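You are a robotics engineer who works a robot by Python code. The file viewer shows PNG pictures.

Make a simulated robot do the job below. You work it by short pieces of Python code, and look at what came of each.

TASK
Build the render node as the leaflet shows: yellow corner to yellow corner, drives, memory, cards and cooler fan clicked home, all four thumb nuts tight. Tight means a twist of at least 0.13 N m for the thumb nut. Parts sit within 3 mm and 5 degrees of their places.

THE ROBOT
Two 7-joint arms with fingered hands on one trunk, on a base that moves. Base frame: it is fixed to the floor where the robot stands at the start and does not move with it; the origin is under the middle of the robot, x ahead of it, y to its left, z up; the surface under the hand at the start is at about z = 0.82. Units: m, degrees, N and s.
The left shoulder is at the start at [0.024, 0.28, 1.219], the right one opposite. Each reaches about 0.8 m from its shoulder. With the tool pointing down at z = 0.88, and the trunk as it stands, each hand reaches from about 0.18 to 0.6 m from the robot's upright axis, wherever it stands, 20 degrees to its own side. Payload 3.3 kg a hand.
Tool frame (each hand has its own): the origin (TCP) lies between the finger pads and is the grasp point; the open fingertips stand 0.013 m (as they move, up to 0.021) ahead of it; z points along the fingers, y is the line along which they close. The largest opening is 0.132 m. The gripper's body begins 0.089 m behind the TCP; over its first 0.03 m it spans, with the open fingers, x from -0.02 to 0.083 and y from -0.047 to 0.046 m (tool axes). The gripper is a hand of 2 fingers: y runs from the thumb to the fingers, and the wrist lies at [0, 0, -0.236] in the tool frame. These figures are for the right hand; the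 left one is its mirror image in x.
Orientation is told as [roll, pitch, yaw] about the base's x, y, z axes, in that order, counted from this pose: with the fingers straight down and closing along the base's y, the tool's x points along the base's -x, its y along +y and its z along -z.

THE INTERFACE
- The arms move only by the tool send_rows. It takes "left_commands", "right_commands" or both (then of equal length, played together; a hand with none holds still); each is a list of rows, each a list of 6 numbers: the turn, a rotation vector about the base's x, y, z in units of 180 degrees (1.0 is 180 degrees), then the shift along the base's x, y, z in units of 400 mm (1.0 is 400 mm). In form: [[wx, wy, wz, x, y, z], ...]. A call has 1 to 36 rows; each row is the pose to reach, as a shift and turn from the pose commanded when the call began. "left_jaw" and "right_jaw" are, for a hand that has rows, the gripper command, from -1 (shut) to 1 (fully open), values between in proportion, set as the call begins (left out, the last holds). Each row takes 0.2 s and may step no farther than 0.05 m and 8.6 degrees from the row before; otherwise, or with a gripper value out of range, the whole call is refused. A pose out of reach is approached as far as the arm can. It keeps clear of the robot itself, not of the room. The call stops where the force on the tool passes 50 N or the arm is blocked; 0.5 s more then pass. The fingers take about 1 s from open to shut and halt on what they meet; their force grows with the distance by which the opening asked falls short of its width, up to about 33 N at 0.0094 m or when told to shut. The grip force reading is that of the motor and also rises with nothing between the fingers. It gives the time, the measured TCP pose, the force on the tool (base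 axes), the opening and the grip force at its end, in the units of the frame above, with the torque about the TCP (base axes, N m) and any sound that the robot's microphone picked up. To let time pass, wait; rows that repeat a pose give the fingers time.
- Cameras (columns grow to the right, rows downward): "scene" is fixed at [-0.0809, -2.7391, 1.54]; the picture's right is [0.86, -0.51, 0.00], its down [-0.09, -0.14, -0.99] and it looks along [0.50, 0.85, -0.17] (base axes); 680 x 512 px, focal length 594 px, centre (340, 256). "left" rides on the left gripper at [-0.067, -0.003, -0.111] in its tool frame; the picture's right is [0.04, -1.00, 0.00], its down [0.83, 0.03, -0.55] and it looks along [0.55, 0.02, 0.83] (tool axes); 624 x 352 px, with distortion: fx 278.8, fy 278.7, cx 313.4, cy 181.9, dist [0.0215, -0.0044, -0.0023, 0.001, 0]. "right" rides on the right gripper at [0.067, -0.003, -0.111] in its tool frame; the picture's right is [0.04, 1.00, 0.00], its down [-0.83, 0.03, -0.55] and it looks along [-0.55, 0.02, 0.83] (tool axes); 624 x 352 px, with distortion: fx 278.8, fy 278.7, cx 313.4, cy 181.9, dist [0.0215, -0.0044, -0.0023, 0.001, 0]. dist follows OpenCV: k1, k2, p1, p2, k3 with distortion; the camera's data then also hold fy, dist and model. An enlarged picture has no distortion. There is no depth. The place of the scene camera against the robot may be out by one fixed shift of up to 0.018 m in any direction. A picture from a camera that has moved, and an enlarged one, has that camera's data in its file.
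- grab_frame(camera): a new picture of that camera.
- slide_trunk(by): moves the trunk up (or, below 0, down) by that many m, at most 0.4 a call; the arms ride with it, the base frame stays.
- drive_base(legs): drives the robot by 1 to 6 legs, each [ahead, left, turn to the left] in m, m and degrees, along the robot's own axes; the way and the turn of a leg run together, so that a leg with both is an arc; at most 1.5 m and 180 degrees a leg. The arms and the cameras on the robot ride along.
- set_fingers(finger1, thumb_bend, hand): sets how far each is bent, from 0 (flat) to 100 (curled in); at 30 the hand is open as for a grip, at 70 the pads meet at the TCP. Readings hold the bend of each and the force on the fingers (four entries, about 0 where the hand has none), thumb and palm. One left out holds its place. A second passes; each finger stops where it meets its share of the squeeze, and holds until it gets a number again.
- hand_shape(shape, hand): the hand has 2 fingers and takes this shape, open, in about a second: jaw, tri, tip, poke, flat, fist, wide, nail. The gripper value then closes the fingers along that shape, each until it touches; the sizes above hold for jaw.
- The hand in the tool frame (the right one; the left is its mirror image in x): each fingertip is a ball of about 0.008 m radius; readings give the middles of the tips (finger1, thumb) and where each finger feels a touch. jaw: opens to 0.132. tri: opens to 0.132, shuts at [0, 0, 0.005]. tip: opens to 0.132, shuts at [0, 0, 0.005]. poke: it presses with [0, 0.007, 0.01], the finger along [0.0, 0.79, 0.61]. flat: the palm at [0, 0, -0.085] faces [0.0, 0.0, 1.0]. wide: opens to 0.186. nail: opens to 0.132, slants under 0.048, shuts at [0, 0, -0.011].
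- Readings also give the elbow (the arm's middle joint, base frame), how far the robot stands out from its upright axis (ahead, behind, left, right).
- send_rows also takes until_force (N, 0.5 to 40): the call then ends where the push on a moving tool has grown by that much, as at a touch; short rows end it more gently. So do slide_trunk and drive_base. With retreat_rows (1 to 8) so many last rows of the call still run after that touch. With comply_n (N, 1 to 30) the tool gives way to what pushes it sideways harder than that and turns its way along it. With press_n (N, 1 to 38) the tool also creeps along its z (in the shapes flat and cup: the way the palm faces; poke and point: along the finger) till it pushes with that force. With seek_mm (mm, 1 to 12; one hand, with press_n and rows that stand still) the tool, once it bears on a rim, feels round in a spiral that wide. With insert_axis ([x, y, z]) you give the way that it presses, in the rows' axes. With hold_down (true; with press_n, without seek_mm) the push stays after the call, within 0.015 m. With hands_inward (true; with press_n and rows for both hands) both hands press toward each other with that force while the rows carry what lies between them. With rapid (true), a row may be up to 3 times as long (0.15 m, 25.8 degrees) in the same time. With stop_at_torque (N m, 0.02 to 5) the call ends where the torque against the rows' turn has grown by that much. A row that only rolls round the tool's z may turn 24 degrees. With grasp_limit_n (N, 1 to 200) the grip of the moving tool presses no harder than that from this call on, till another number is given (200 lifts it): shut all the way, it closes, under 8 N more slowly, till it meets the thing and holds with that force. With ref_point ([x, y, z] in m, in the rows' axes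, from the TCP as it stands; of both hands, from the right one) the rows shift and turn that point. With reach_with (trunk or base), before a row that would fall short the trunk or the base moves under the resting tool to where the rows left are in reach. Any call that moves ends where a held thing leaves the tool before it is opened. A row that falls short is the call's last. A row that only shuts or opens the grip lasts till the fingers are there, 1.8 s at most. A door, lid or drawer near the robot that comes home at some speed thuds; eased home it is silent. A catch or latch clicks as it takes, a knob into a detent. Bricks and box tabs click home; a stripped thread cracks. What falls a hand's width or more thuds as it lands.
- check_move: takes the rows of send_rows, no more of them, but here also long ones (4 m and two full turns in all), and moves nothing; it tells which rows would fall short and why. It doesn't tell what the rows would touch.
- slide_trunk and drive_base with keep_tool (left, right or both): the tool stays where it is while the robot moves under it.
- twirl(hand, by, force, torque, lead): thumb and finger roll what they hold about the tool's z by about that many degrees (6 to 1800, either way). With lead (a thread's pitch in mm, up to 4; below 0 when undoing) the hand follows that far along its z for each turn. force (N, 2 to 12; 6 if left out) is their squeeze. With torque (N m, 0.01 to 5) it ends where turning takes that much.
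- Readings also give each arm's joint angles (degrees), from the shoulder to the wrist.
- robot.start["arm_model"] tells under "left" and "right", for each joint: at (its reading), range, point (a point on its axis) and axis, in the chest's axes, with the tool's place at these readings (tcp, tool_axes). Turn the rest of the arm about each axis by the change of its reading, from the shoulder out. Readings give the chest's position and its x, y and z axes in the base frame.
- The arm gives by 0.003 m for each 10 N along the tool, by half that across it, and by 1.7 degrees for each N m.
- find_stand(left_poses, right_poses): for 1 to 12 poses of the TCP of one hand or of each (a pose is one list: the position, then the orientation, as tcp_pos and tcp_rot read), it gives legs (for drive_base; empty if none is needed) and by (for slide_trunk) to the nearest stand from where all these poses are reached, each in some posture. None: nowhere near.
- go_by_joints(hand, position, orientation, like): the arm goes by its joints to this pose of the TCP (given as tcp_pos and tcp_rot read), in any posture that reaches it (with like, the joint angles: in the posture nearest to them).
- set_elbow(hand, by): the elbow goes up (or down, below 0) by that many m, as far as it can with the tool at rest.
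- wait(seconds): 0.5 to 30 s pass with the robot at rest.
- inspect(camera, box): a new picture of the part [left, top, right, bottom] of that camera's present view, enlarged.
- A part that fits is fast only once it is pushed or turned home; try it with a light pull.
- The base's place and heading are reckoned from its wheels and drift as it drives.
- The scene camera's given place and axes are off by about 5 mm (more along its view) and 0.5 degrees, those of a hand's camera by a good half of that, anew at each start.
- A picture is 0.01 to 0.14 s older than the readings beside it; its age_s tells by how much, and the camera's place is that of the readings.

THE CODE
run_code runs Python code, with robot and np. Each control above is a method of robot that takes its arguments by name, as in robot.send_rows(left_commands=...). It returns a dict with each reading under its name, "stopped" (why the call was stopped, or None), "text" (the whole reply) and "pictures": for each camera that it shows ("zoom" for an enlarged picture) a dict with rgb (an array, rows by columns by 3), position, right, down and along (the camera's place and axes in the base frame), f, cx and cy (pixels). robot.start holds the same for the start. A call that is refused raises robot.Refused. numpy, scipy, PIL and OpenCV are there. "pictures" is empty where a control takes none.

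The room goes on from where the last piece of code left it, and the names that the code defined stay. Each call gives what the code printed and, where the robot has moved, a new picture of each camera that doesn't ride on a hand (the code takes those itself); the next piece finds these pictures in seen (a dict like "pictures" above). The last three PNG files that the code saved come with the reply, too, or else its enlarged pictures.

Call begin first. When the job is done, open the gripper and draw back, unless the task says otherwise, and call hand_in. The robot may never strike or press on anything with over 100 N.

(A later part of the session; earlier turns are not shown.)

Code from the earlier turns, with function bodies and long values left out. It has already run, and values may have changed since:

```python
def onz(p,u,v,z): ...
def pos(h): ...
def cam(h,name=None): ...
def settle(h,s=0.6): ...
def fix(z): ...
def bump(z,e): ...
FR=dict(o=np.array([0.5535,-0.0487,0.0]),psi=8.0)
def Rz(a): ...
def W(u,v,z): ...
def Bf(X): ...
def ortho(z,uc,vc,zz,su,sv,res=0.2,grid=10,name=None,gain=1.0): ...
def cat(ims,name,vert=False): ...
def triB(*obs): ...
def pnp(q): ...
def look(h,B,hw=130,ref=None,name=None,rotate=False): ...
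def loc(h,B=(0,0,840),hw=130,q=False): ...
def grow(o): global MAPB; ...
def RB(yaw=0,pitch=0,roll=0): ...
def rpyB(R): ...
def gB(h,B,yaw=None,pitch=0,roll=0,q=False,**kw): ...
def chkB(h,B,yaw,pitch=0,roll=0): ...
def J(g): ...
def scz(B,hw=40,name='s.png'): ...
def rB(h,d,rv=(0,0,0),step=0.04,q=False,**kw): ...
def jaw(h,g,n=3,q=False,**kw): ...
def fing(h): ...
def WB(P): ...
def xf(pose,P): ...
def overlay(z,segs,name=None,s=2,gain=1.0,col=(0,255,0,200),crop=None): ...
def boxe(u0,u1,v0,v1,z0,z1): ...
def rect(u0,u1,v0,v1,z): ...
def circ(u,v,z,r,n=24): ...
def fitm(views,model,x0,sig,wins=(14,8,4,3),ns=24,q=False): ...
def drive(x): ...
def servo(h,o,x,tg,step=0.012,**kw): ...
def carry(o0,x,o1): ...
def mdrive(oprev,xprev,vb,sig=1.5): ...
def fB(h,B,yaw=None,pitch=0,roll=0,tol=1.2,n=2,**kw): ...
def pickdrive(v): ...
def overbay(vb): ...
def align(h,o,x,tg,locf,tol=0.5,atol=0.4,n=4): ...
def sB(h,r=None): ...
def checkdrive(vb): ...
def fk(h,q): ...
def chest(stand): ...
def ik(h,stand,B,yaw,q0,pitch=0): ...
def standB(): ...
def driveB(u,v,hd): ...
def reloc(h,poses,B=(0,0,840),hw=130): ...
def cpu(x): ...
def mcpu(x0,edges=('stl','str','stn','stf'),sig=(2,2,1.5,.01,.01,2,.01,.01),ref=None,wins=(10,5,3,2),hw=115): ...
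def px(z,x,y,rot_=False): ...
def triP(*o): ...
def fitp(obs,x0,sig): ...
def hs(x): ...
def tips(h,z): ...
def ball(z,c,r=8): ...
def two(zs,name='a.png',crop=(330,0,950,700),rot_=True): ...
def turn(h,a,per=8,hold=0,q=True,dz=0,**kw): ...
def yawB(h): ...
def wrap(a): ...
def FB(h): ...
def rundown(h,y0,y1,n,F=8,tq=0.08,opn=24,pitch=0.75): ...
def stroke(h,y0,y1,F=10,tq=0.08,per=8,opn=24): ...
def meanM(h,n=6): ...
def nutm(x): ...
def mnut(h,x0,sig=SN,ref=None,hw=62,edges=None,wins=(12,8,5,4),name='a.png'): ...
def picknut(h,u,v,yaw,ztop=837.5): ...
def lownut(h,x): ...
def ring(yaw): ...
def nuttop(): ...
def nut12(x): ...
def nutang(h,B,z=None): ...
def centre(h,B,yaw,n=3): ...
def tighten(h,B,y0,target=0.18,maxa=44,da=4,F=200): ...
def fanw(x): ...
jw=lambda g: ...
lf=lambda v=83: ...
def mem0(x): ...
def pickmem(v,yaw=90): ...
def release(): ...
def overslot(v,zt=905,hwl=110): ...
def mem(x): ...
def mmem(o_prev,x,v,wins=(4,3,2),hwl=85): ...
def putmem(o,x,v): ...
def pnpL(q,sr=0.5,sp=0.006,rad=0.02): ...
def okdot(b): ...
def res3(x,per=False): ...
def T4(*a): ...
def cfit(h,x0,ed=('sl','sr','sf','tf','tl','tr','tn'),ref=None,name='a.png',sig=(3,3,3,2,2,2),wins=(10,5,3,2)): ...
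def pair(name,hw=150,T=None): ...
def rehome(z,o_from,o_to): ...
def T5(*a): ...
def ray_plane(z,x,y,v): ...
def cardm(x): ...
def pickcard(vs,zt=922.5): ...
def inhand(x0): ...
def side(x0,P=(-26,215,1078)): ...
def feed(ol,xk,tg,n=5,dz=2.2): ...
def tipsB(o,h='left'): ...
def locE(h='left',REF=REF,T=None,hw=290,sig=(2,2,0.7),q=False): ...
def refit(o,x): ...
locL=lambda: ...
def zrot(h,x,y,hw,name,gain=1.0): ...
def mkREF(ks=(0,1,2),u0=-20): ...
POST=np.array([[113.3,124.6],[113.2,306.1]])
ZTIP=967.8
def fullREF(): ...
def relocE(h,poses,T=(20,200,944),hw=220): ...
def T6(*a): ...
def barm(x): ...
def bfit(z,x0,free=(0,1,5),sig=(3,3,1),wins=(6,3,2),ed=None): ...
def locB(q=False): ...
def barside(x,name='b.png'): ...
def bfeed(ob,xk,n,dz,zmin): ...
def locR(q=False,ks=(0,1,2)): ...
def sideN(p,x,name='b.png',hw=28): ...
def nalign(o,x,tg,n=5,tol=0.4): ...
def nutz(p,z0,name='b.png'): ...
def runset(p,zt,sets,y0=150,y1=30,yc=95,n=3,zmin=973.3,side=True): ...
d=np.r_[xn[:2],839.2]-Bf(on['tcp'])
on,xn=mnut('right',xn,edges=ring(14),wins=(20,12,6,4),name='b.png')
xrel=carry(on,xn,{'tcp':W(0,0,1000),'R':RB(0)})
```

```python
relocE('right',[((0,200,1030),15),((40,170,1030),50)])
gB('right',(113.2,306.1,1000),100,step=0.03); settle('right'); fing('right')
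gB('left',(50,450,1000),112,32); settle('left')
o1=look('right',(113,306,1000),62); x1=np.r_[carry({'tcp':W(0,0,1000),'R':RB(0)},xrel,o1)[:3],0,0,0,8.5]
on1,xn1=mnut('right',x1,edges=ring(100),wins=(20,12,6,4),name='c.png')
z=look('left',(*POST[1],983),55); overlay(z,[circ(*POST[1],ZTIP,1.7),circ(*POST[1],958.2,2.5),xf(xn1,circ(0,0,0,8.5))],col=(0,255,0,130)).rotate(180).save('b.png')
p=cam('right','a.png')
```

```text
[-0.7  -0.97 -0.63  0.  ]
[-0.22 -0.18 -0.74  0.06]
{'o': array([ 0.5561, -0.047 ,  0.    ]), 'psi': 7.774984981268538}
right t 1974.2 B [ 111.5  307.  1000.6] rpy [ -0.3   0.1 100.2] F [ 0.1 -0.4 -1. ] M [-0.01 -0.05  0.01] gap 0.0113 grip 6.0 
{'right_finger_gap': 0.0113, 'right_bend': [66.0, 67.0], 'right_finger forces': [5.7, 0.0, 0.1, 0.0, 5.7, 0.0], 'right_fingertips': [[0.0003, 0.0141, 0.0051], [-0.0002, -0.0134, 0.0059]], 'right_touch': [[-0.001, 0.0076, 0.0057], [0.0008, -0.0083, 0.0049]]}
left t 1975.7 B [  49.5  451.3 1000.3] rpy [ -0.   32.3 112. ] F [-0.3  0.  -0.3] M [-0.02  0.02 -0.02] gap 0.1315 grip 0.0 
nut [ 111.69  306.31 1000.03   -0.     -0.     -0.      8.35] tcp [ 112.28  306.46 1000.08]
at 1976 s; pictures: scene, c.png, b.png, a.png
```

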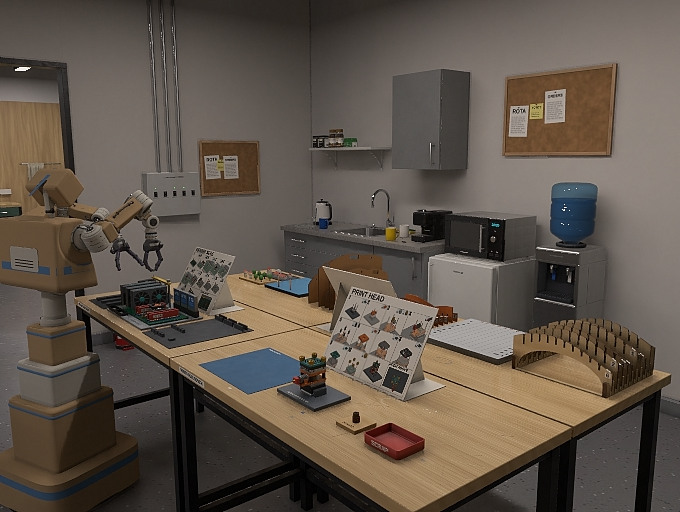

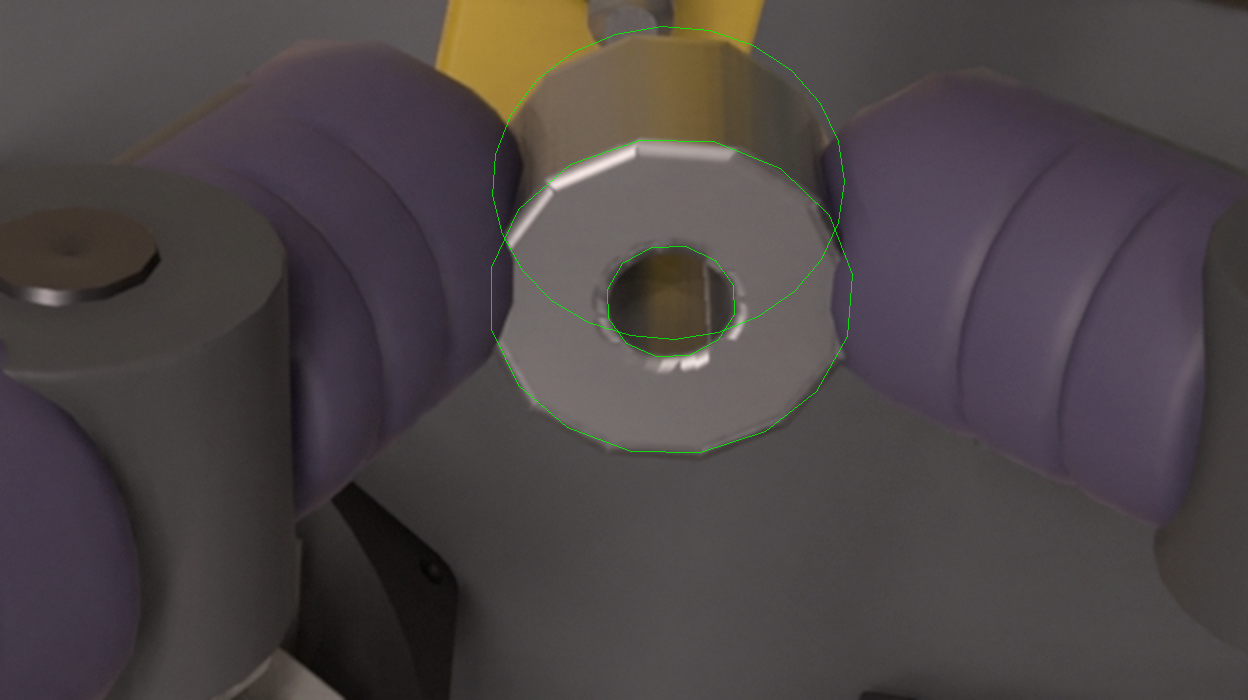

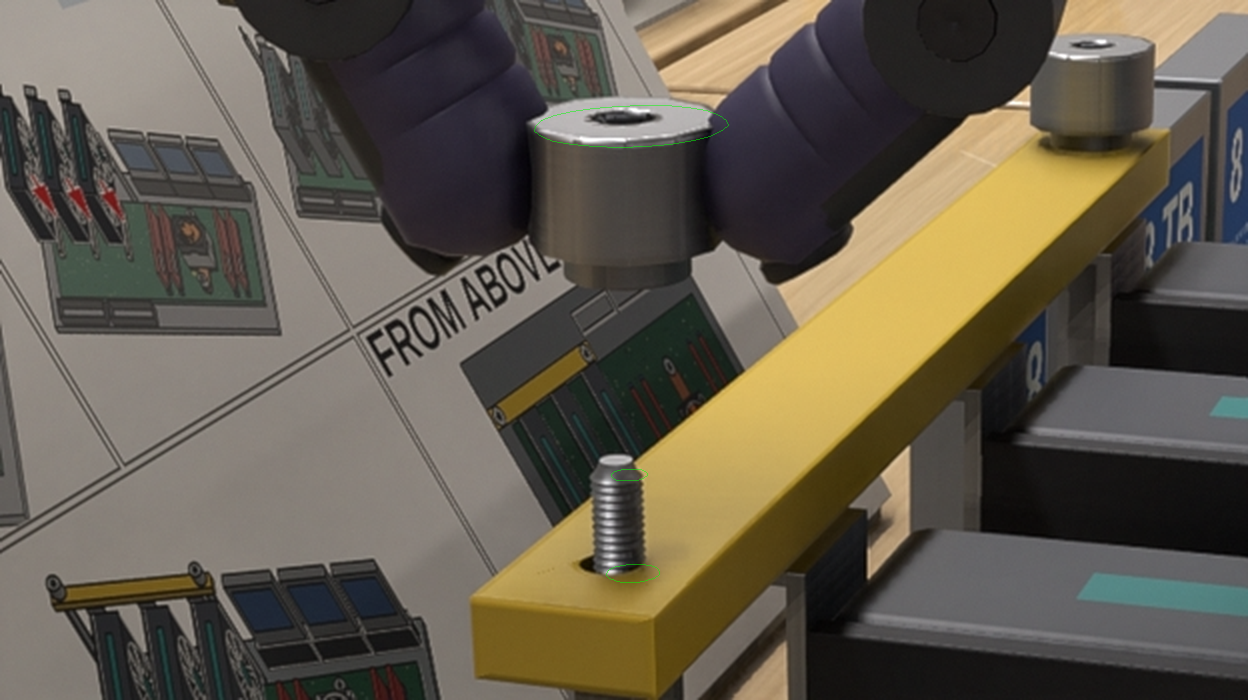

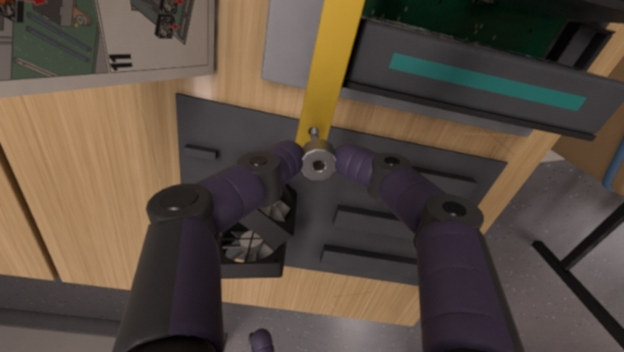

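```python
def locR(q=False):
    RF=mkREF((2,),-30)
    return locE('right',RF,T=Bf(pos('right'))+[-25,-30,-30],hw=220,q=q)
oR=locR(); zc_=look('right',(113,306,985),62,ref=oR); 
xk=np.r_[carry(on1,xn1,oR)[:3],0,0,0,8.4]
st=Bf(onz(*px(on1,626,20),(xn1[2]-31.8)/1000)); print('stud in raw pic',st.round(2),'nut',xn1[:3].round(2)); stud=xk[:3]+(st-xn1[:3]); print('stud',stud.round(2),'nut',xk[:3].round(2))
P2=0.5*(stud[:2]+POST[1]); print(P2)
oR,xk=nalign(oR,xk,[*P2,stud[2]+14+2.5])
zl=sideN(POST[1],xk,hw=45)
```

```text
locE [-1.62 -1.25 -4.36] [110.65 305.22 995.73] [ -0.16   0.02 100.24]
stud in raw pic [113.62 307.32 968.23] nut [ 111.69  306.31 1000.03]
stud [112.   306.07 963.87] nut [110.06 305.07 995.67]
[112.6002 306.0871]
[112.92 306.82 980.65] None
[113.14 305.72 979.26] None
[112.3  306.71 980.23] None
[112.46 306.17 980.02] None
at 1981 s; pictures: scene, b.png
```

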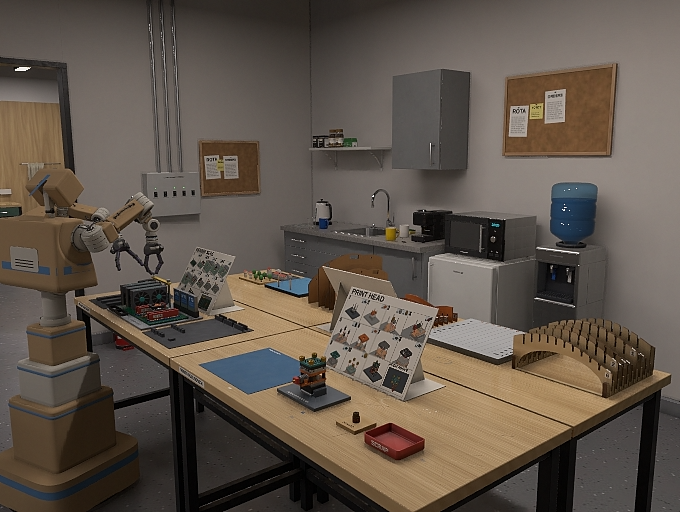

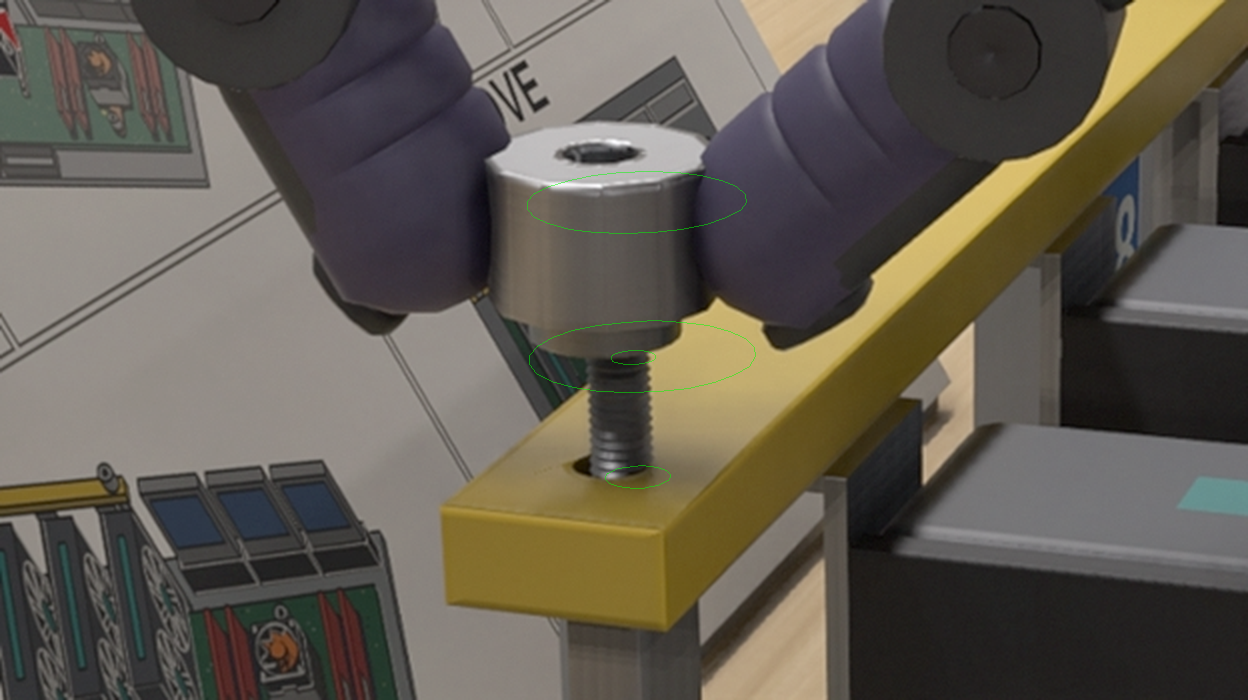

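```python
def locR(q=False):
    RF=mkREF((2,),-30); z=look('right',Bf(pos('right'))+[-25,-30,-30],220)
    d=fitm([(z,list(RF))],lambda y:{k:np.array(v)-np.r_[y,0] for k,v in RF.items()},[0,0],(2,2),wins=(5,3,2),q=True)
    o=bump(z,np.r_[Rz(FR['psi'])@np.r_[d,0]/1000,0,0,0])
    if not q: print('locR',d.round(2),Bf(o['tcp']).round(2))
    return o
oR=locR(); xk=np.r_[carry(on1,xn1,oR)[:3],0,0,0,8.4]; print(xk.round(2))
e=np.clip(POST[1]-xk[:2],-1.5,1.5); e[0]=0.5*(e[0]-1.0)
rB('right',(e[0],e[1],0.3)); settle('right')
oR=locR(); xk=np.r_[carry(on1,xn1,oR)[:3],0,0,0,8.4]; print(xk.round(2))
zl=sideN(POST[1],xk,hw=45)
```

```text
locR [ 0.01 -0.13] [114.37 305.82 984.06]
[113.78 305.67 984.     0.     0.     0.     8.4 ]
right t 1981.8 B [114.1 307.2 983.2] rpy [ -0.3   0.1 100.2] F [-0.3 -0.4 -0.2] M [-0.03 -0.02  0.  ] gap 0.0113 grip 6.4 
locR [-0.69 -1.29] [113.78 305.83 983.43]
[113.19 305.68 983.37   0.     0.     0.     8.4 ]
at 1982 s; pictures: scene, b.png
```

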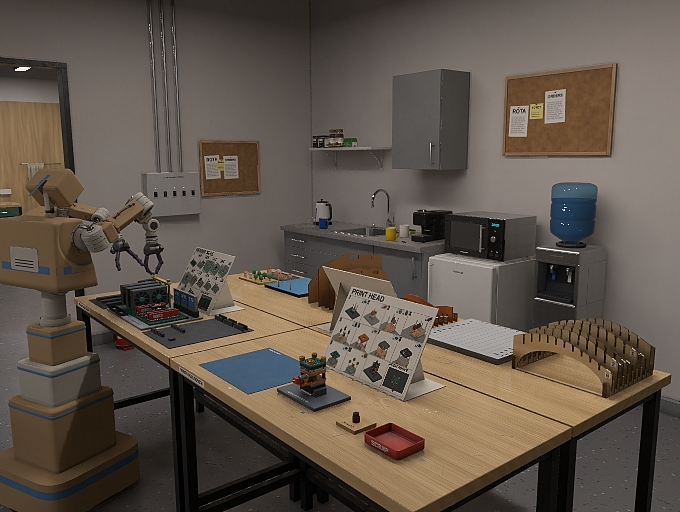

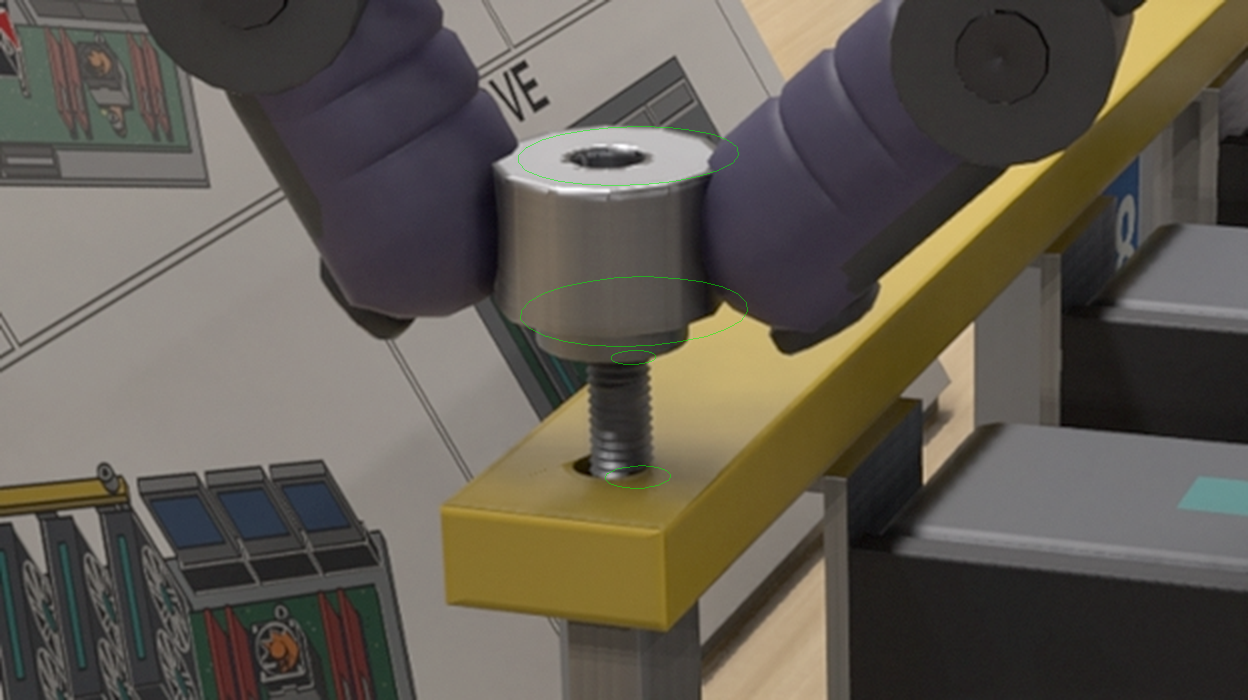

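```python
rB('right',(-0.45,0.45,0),q=True)
r=rB('right',(0,0,-3.5),step=0.0007,until_force=2.5); r2=settle('right'); print(r2['right_mean force'])
oR=locR(); xk=np.r_[carry(on1,xn1,oR)[:3],0,0,0,8.4]; print(xk.round(2))
zl=sideN(POST[1],xk,hw=45)
```

```text
right t 1984.0 B [113.2 306.3 981.7] rpy [ -0.2   0.1 100.2] F [0.6 0.3 0. ] M [-0.   -0.02  0.  ] gap 0.0113 grip 6.4 
[0.37, 0.17, -0.14]
locR [-0.41 -0.14] [113.55 306.29 981.84]
[112.96 306.14 981.78   0.     0.     0.     8.4 ]
at 1985 s; pictures: scene, b.png
```

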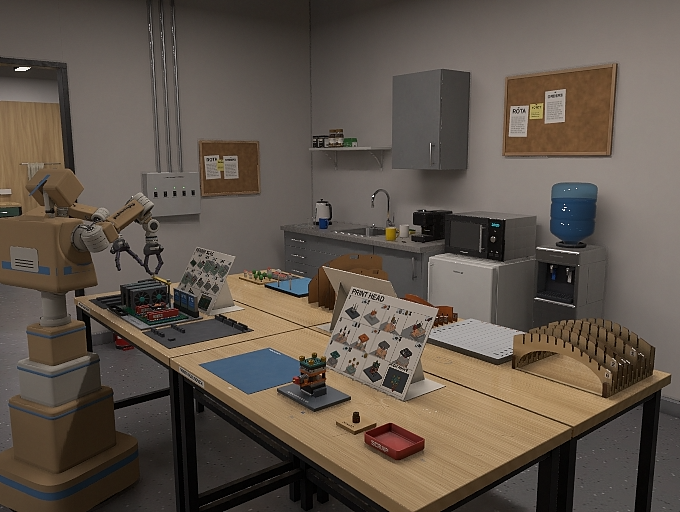

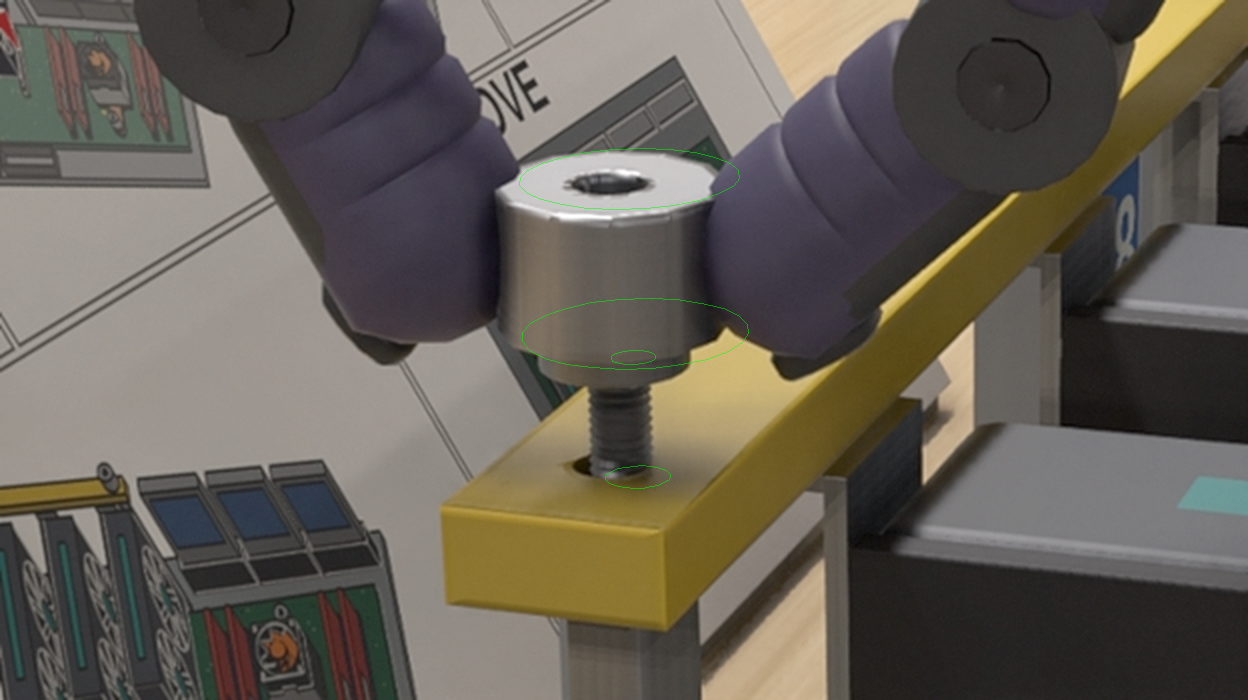

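```python
r=rB('right',(-0.2,0,-10),step=0.0008,until_force=3); r2=settle('right'); print(r2['right_mean force'])
zt=nutz(POST[1],976.0,'c.png')
if zt<977.5:
    f=Rz(FR['psi']).T@np.array(r2['right_mean force']); rB('right',np.r_[np.clip(f[:2]*0.2,-.7,.7),0],q=True)
    r=turn('right',-60,per=6,stop_at_torque=0.08); sB('right',r)
    jaw('right',25,2,q=True); turn('right',wrap(95-yawB('right')),per=12); settle('right'); zt=nutz(POST[1],zt)
```

```text
right t 1987.0 B [113.7 307.6 976.3] rpy [ -0.2   0.1 100.2] F [-0.9 -3.8  1.1] M [-0.03  0.02  0.03] gap 0.0113 grip 6.6 ['stopped in row 9 ( (touch)']
[0.83, -2.81, 1.16]
nut top [  1.31 976.03]
right t 1990.7 B [112.9 306.6 975.7] rpy [ 0.1  0.  40.2] F [-0.5 -1.1  0.7] M [0.01 0.02 0.02] gap 0.0109 grip 5.7 
nut top [  1.09 975.85]
at 1994 s; pictures: scene, c.png, b.png
```

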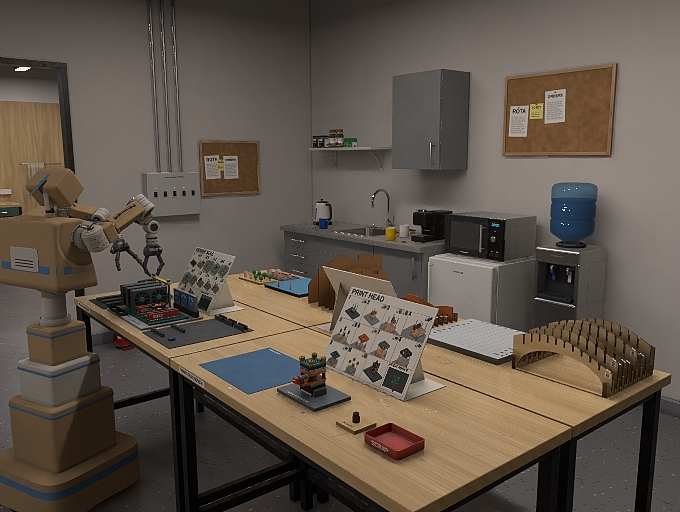

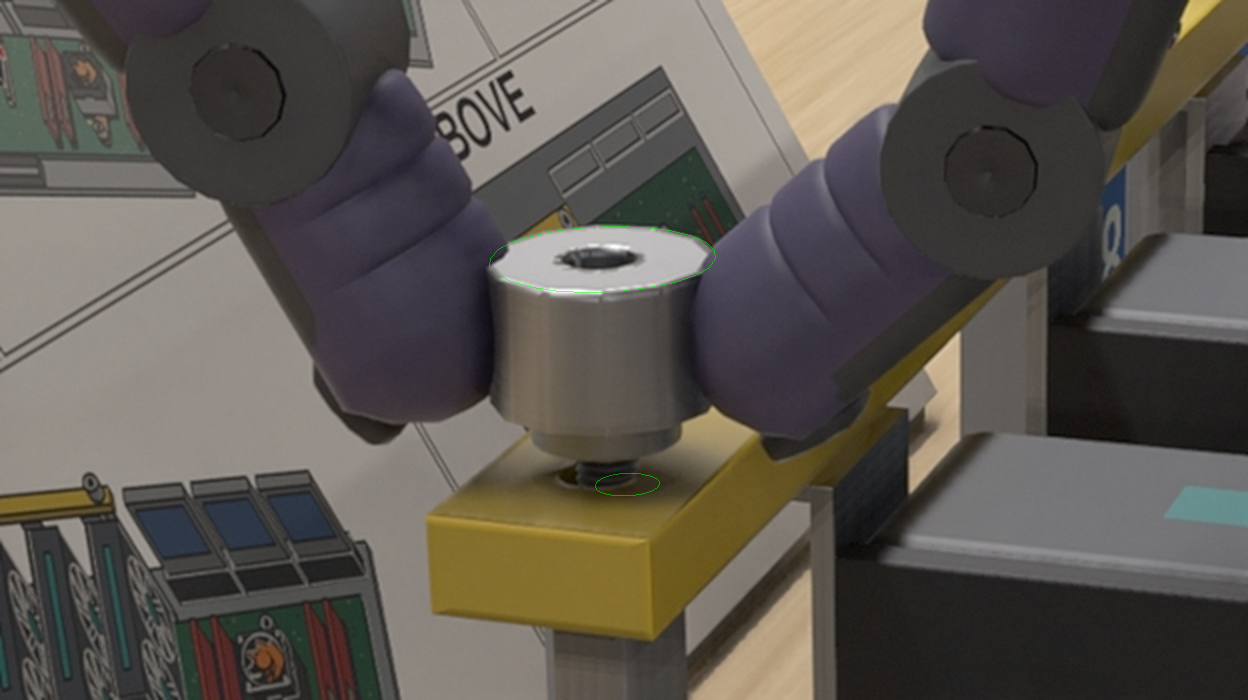

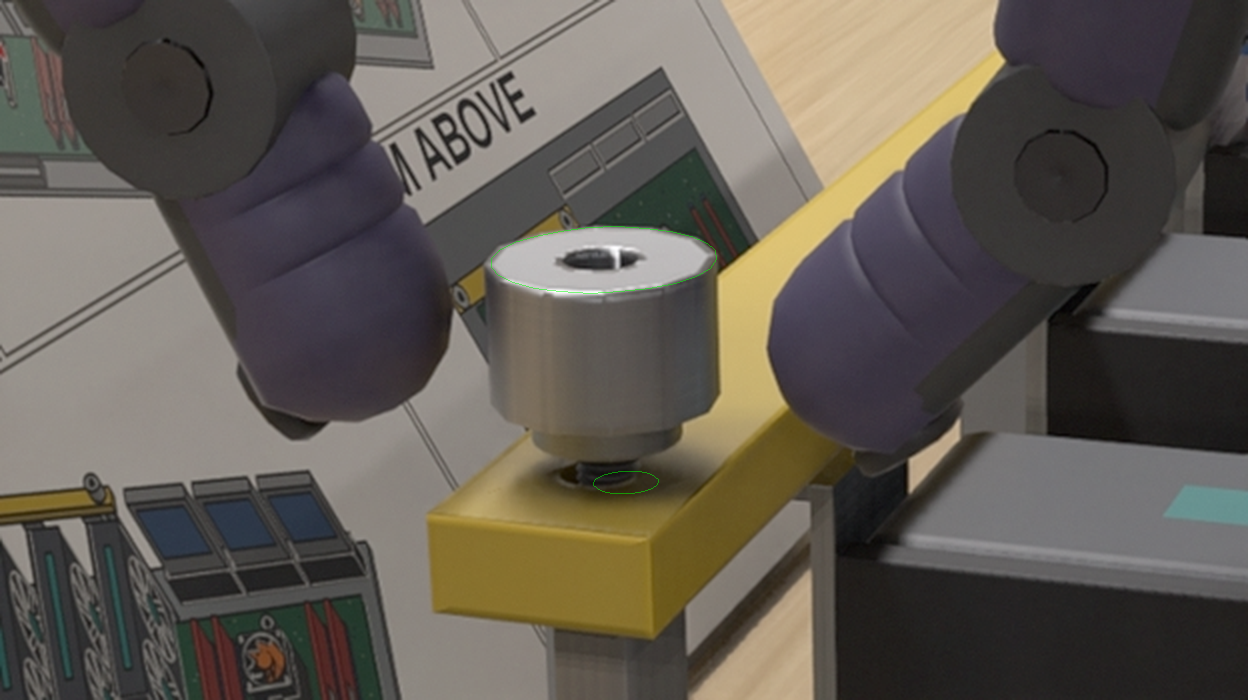

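```python
nutz0=nutz
def nutz(p,z0,name='b.png'): return nutz0(p,z0+0.65,name)-0.65
zt=runset(POST[1],975.2,3)
```

```text
off [ 0.02 -0.32  0.13] ang 23.5 [ 0.58 23.5   8.48]
right t 2001.3 B [113.1 306.1 976. ] rpy [ 0.1  0.  29.9] F [-0.5 -1.9 -2.5] M [-0.   -0.01  0.03] gap 0.0104 grip 11.0 
right t 2010.6 B [113.6 306.  975.8] rpy [ 0.   0.1 29.8] F [-2.6  0.7 -0.7] M [ 0.04 -0.02 -0.01] gap 0.0121 grip 12.8 
right t 2018.8 B [113.3 307.3 976.6] rpy [ 0.5  0.1 29.9] F [-2.7  2.1  0.9] M [0.02 0.05 0.  ] gap 0.0118 grip 12.6 
nut top [  0.23 975.06]
off [ 0.68  0.7  -0.98] ang 15.0 [ 0.53 15.    8.52]
off [ 0.66 -0.07 -0.84] ang 15.0 [ 0.56 15.    8.52]
right t 2032.3 B [115.1 308.  974.1] rpy [-0.1  0.2 29.7] F [-0.6 -0.9  0. ] M [-0.01  0.    0.03] gap 0.0129 grip 13.0 
right t 2040.9 B [114.9 307.1 973.7] rpy [ 0.4  0.1 29.8] F [-0.9  2.1  1. ] M [ 0.01 -0.01  0.05] gap 0.0144 grip 6.7 
right t 2049.6 B [114.4 306.5 974.4] rpy [ 0.2  0.2 30. ] F [-2.9 -1.4  0.5] M [-0.03 -0.01  0.01] gap 0.0117 grip 12.6 
nut top [  0.34 974.28]
off [-0.33 -0.59 -0.44] ang 29.5 [ 0.58 29.5   8.52]
off [0.6  0.93 0.06] ang 29.5 [ 0.58 29.5   8.56]
right t 2062.0 B [112.6 307.  972.6] rpy [-0.1  0.1 29.9] F [ 1.  -0.4 -0.3] M [ 0.03 -0.02  0.05] gap 0.0141 grip 12.9 
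right t 2070.7 B [113.4 307.9 973.9] rpy [ 0.2  0.  29.7] F [-3.6 -1.  -0.2] M [-0.02  0.02  0.  ] gap 0.0124 grip 12.8 
right t 2079.7 B [111.8 306.5 973.2] rpy [ 0.1  0.2 30.1] F [ 0.3 -1.8  0.5] M [-0.02 -0.01  0.03] gap 0.0126 grip 6.5 
nut top [  0.45 973.57]
at 2083 s; pictures: scene, b.png
```

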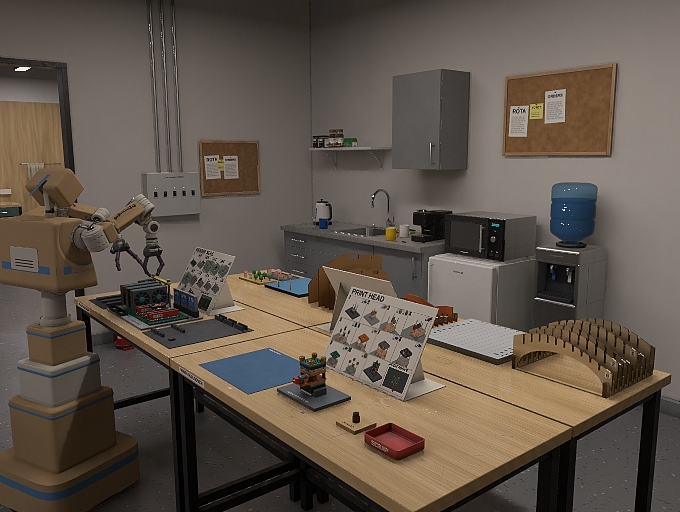

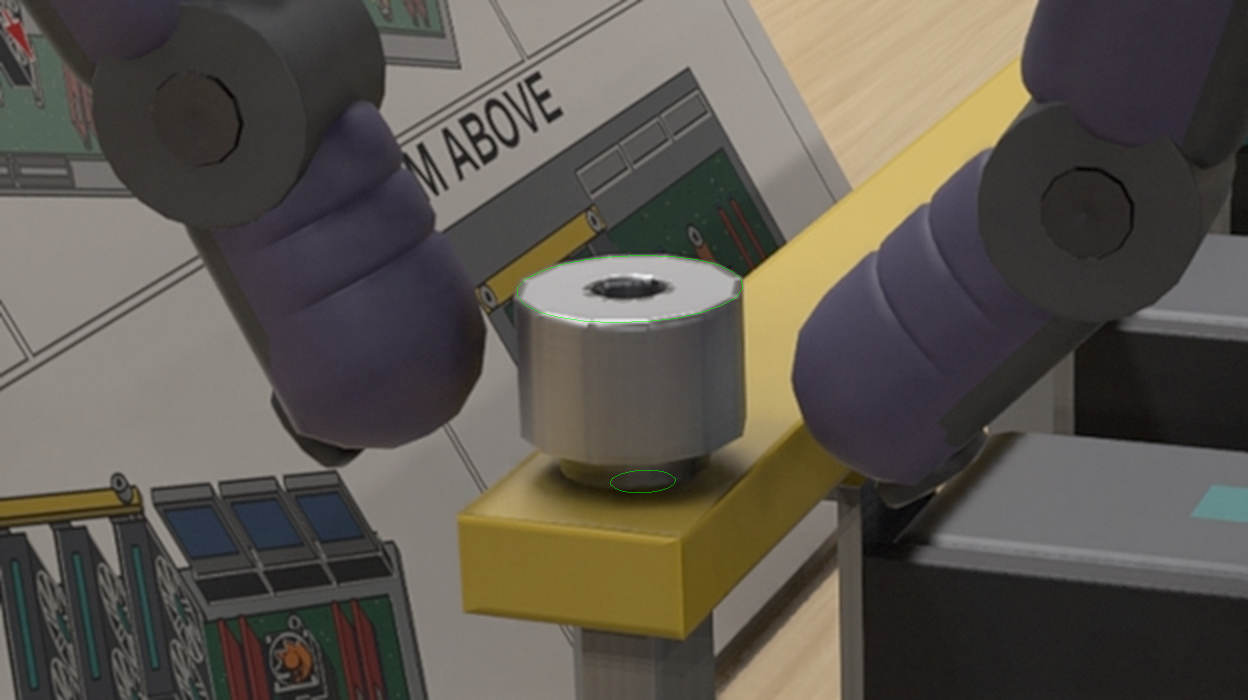

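```python
zt=runset(POST[1],zt,2)
```

```text
off [ 0.19 -0.02 -0.39] ang 2.0 [0.58 2.   8.56]
right t 2090.3 B [114.  307.1 973.4] rpy [ 0.3  0.3 29.6] F [-1.3  1.5 -0.3] M [ 0.04 -0.02  0.  ] gap 0.0118 grip 13.1 
right t 2102.9 B [113.3 311.7 974.1] rpy [ 0.7 -0.4 65.9] F [1.  2.3 0.1] M [0.06 0.09 0.03] gap 0.0075 grip 12.7 ['stopped in row 13 (right hand): the torque grew by the amount asked; the commanded pose is now the measured one']
END stopped in row 13 (right hand): the torque grew by the amount asked; the commanded pose is now the measured one
nut top [  0.82 973.18]
at 2106 s; pictures: scene, b.png
```

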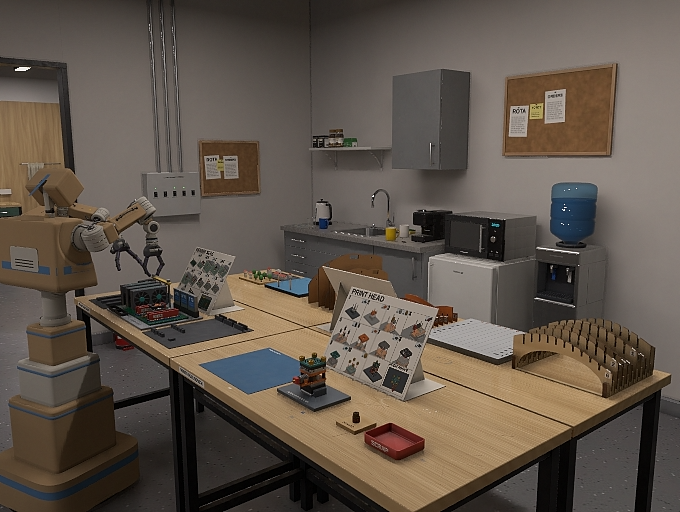

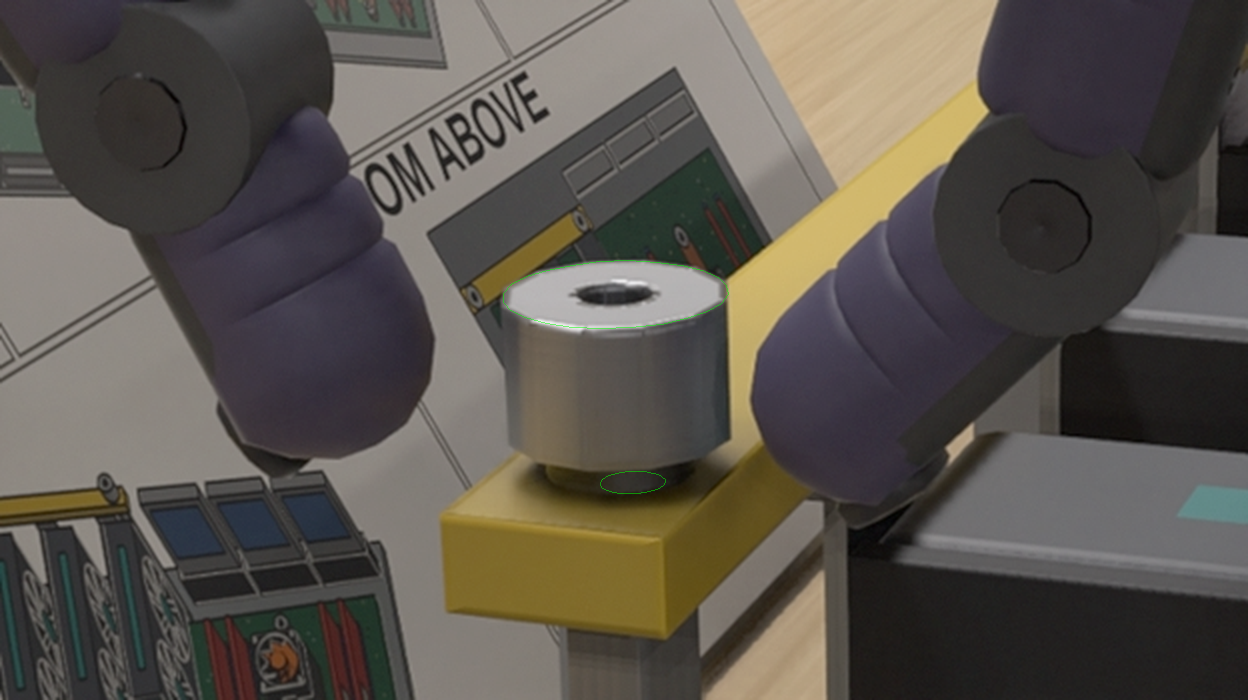

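```python
centre('right',(*POST[1],zt),95,n=4); sB('right')
zt=runset(POST[1],zt,4,y0=125,y1=55,yc=95,n=2,zmin=972.8)
```

```text
off [-1.   -4.95  0.5 ] ang 5.5 [0.56 5.5  8.44]
off [-0.49  0.47 -1.4 ] ang 6.5 [0.57 6.5  8.52]
off [-0.49 -0.85  0.55] ang 6.5 [0.55 6.5  8.48]
off [0.55 0.13 0.36] ang 6.0 [0.57 6.   8.52]
right t 2110.0 B [114.2 306.5 972.1] rpy [ 0.3 -0.7 94.6] F [-0.1 -0.2  0.1] M [ 0.01 -0.   -0.03] gap 0.0256 grip 0.0 
off [0.56 0.12 0.36] ang 6.0 [0.56 6.   8.52]
right t 2115.5 B [111.6 307.5 972.8] rpy [ 0.7 -0.2 55.3] F [-1.2  2.5  1.3] M [0.01 0.08 0.1 ] gap 0.012 grip 13.0 ['stopped in row 9 (right hand): the torque grew by the amount asked; the commanded pose is now the measured one']
END stopped in row 9 (right hand): the torque grew by the amount asked; the commanded pose is now the measured one
nut top [  0.79 973.01]
at 2119 s; pictures: scene, b.png
```

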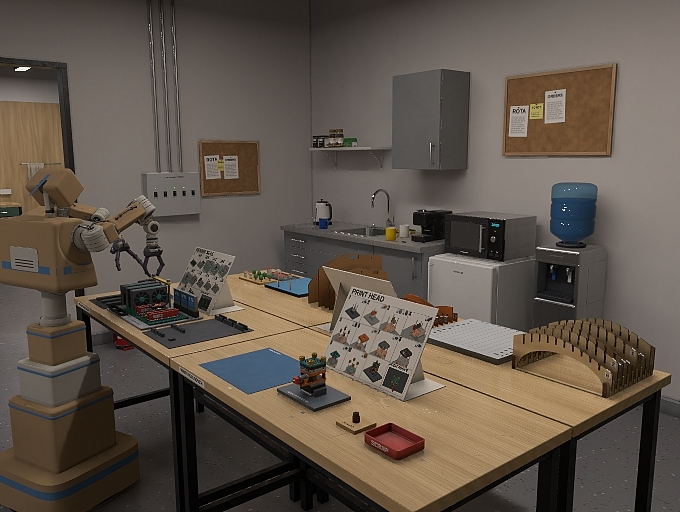

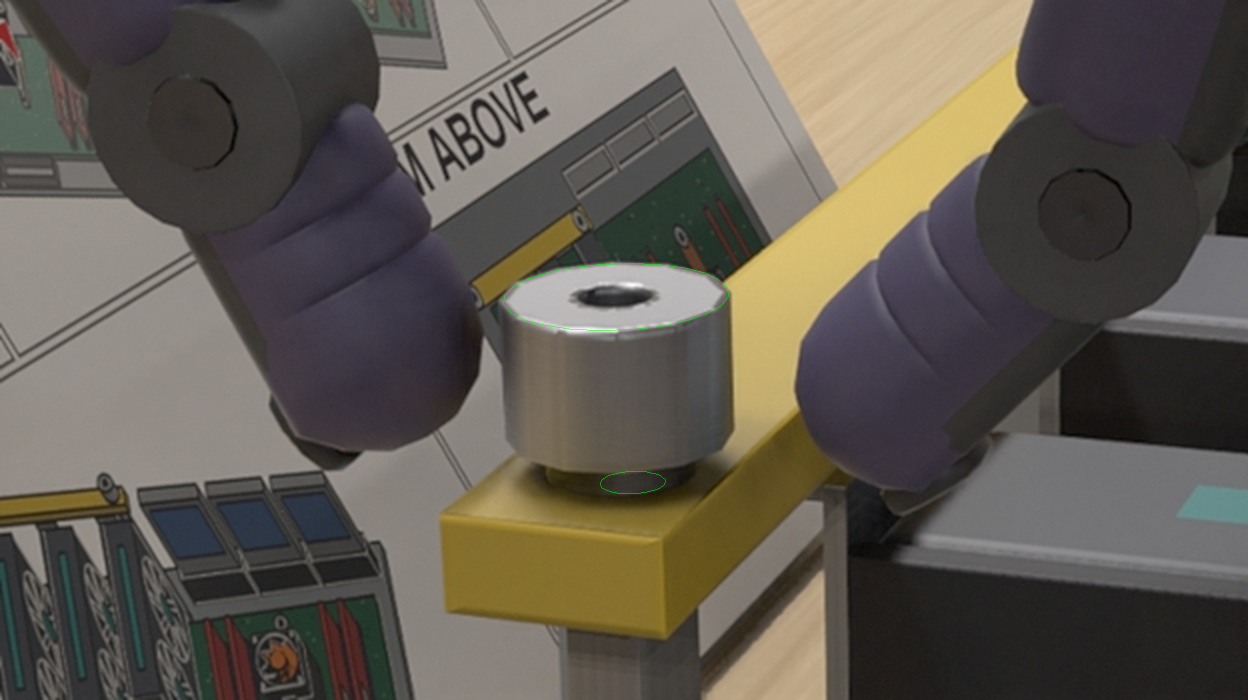

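```python
m=tighten('right',(*POST[1],972.3),118,target=0.22,maxa=52,da=4)
```

```text
off [ 1.34 -0.04 -1.04] ang 22.5 [ 0.49 22.5   8.56]
off [-0.05  0.55 -0.39] ang 22.5 [ 0.53 22.5   8.32]
zero [-0.004 -0.012  0.002]
right t 2127.3 B [113.4 305.9 973.1] rpy [  0.8  -0.3 117.9] F [ 0.   0.  -0.5] M [ 0.02  0.01 -0.01] gap 0.0144 grip 14.4 
4 yaw 114.0 Mz 0.002 nut turned -3.0 q0.53 F [ 1.4  0.2 -0.2] grip 14.7 tips x [-0.0003, 0.0002] None []
8 yaw 110.0 Mz 0.012 nut turned 0.0 q0.57 F [ 1.  -0.1  0.1] grip 14.1 tips x [-0.0003, 0.0001] None []
12 yaw 106.1 Mz 0.013 nut turned 4.0 q0.57 F [ 0.6  1.  -0. ] grip 14.9 tips x [-0.0003, 0.0001] None []
16 yaw 102.1 Mz -0.007 nut turned 8.5 q0.53 F [1.9 0.8 0. ] grip 33.4 tips x [0.0005, 0.0] None []
20 yaw 98.2 Mz 0.030 nut turned 11.0 q0.54 F [-1.1  0.9 -0.1] grip 14.9 tips x [0.0006, -0.0003] None []
24 yaw 94.2 Mz 0.018 nut turned 15.0 q0.55 F [-1.4  1.3  0.4] grip 14.6 tips x [0.0006, -0.0003] None []
28 yaw 90.1 Mz 0.015 nut turned 19.5 q0.57 F [1.4 0.4 0.7] grip 14.9 tips x [-0.0002, -0.0003] None []
32 yaw 86.2 Mz 0.025 nut turned 23.0 q0.55 F [1.6 0.2 0.6] grip 14.3 tips x [-0.0002, -0.0003] None []
36 yaw 82.3 Mz 0.015 nut turned 26.0 q0.58 F [0.  1.4 0.6] grip 14.9 tips x [0.0001, -0.0003] None []
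40 yaw 78.0 Mz 0.025 nut turned 31.0 q0.59 F [-0.6  0.8  0.4] grip 14.6 tips x [0.0001, -0.0003] None []
44 yaw 74.1 Mz 0.002 nut turned 34.0 q0.57 F [ 0.  -2.6 -3.1] grip 33.2 tips x [0.0001, -0.0008] None []
48 yaw 70.1 Mz 0.022 nut turned 35.5 q0.57 F [ 0.1 -0.8 -0.2] grip 15.4 tips x [0.0007, -0.0003] None []
52 yaw 66.2 Mz 0.023 nut turned 40.0 q0.58 F [-1.8  0.7  0.1] grip 14.7 tips x [0.0008, 0.0005] None []
at 2164 s; pictures: scene, a.png
```

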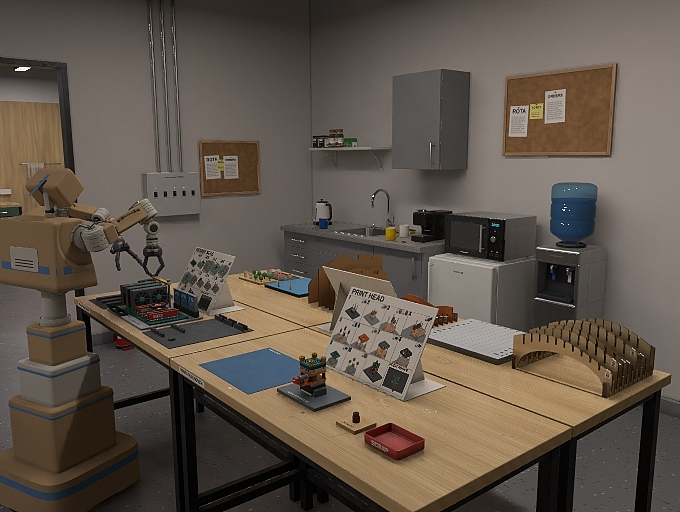

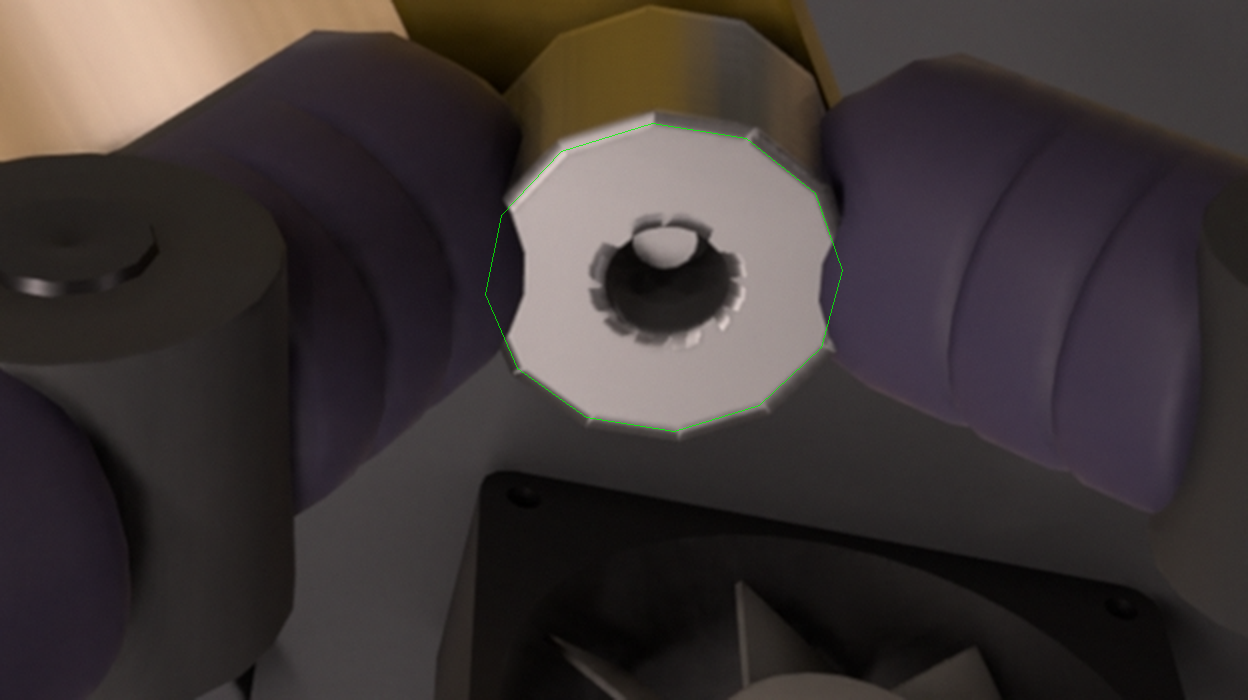

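```python
for k in range(5):
    m=tighten('right',(*POST[1],972.0),120,target=0.10,maxa=60,da=10,F=20)
    if m>=0.10: break
```

```text
off [0.61 0.34 0.43] ang 10.5 [ 0.51 10.5   8.64]
off [-0.22  0.05  0.75] ang 11.0 [ 0.51 11.    8.64]
zero [-0.006  0.006 -0.004]
right t 2174.6 B [113.2 306.8 971.3] rpy [  1.   -0.2 119.8] F [ 0.3  0.8 -0.4] M [ 0.01  0.08 -0.11] gap 0.0114 grip 19.8 
10 yaw 110.1 Mz 0.014 nut turned 4.0 q0.53 F [-1.4  1.3 -3. ] grip 20.2 tips x [-0.0003, 0.0002] None []
20 yaw 100.1 Mz 0.026 nut turned 13.5 q0.56 F [-0.8 -0.5 -3.4] grip 19.6 tips x [-0.0003, 0.0002] None []
30 yaw 90.1 Mz 0.019 nut turned 23.5 q0.59 F [-2.   1.5 -1.4] grip 19.9 tips x [-0.0003, 0.0002] None []
40 yaw 80.0 Mz 0.031 nut turned 32.0 q0.56 F [ 0.2 -0.4 -4.3] grip 20.1 tips x [-0.0003, 0.0006] None []
50 yaw 70.1 Mz 0.069 nut turned 42.0 q0.54 F [-2.1  0.7 -1.5] grip 20.1 tips x [0.0001, 0.0] None []
60 yaw 59.9 Mz 0.114 nut turned 48.5 q0.63 F [-3.8 -0.7 -0.9] grip 20.0 tips x [0.0001, 0.0] None []
at 2198 s; pictures: scene, a.png
```

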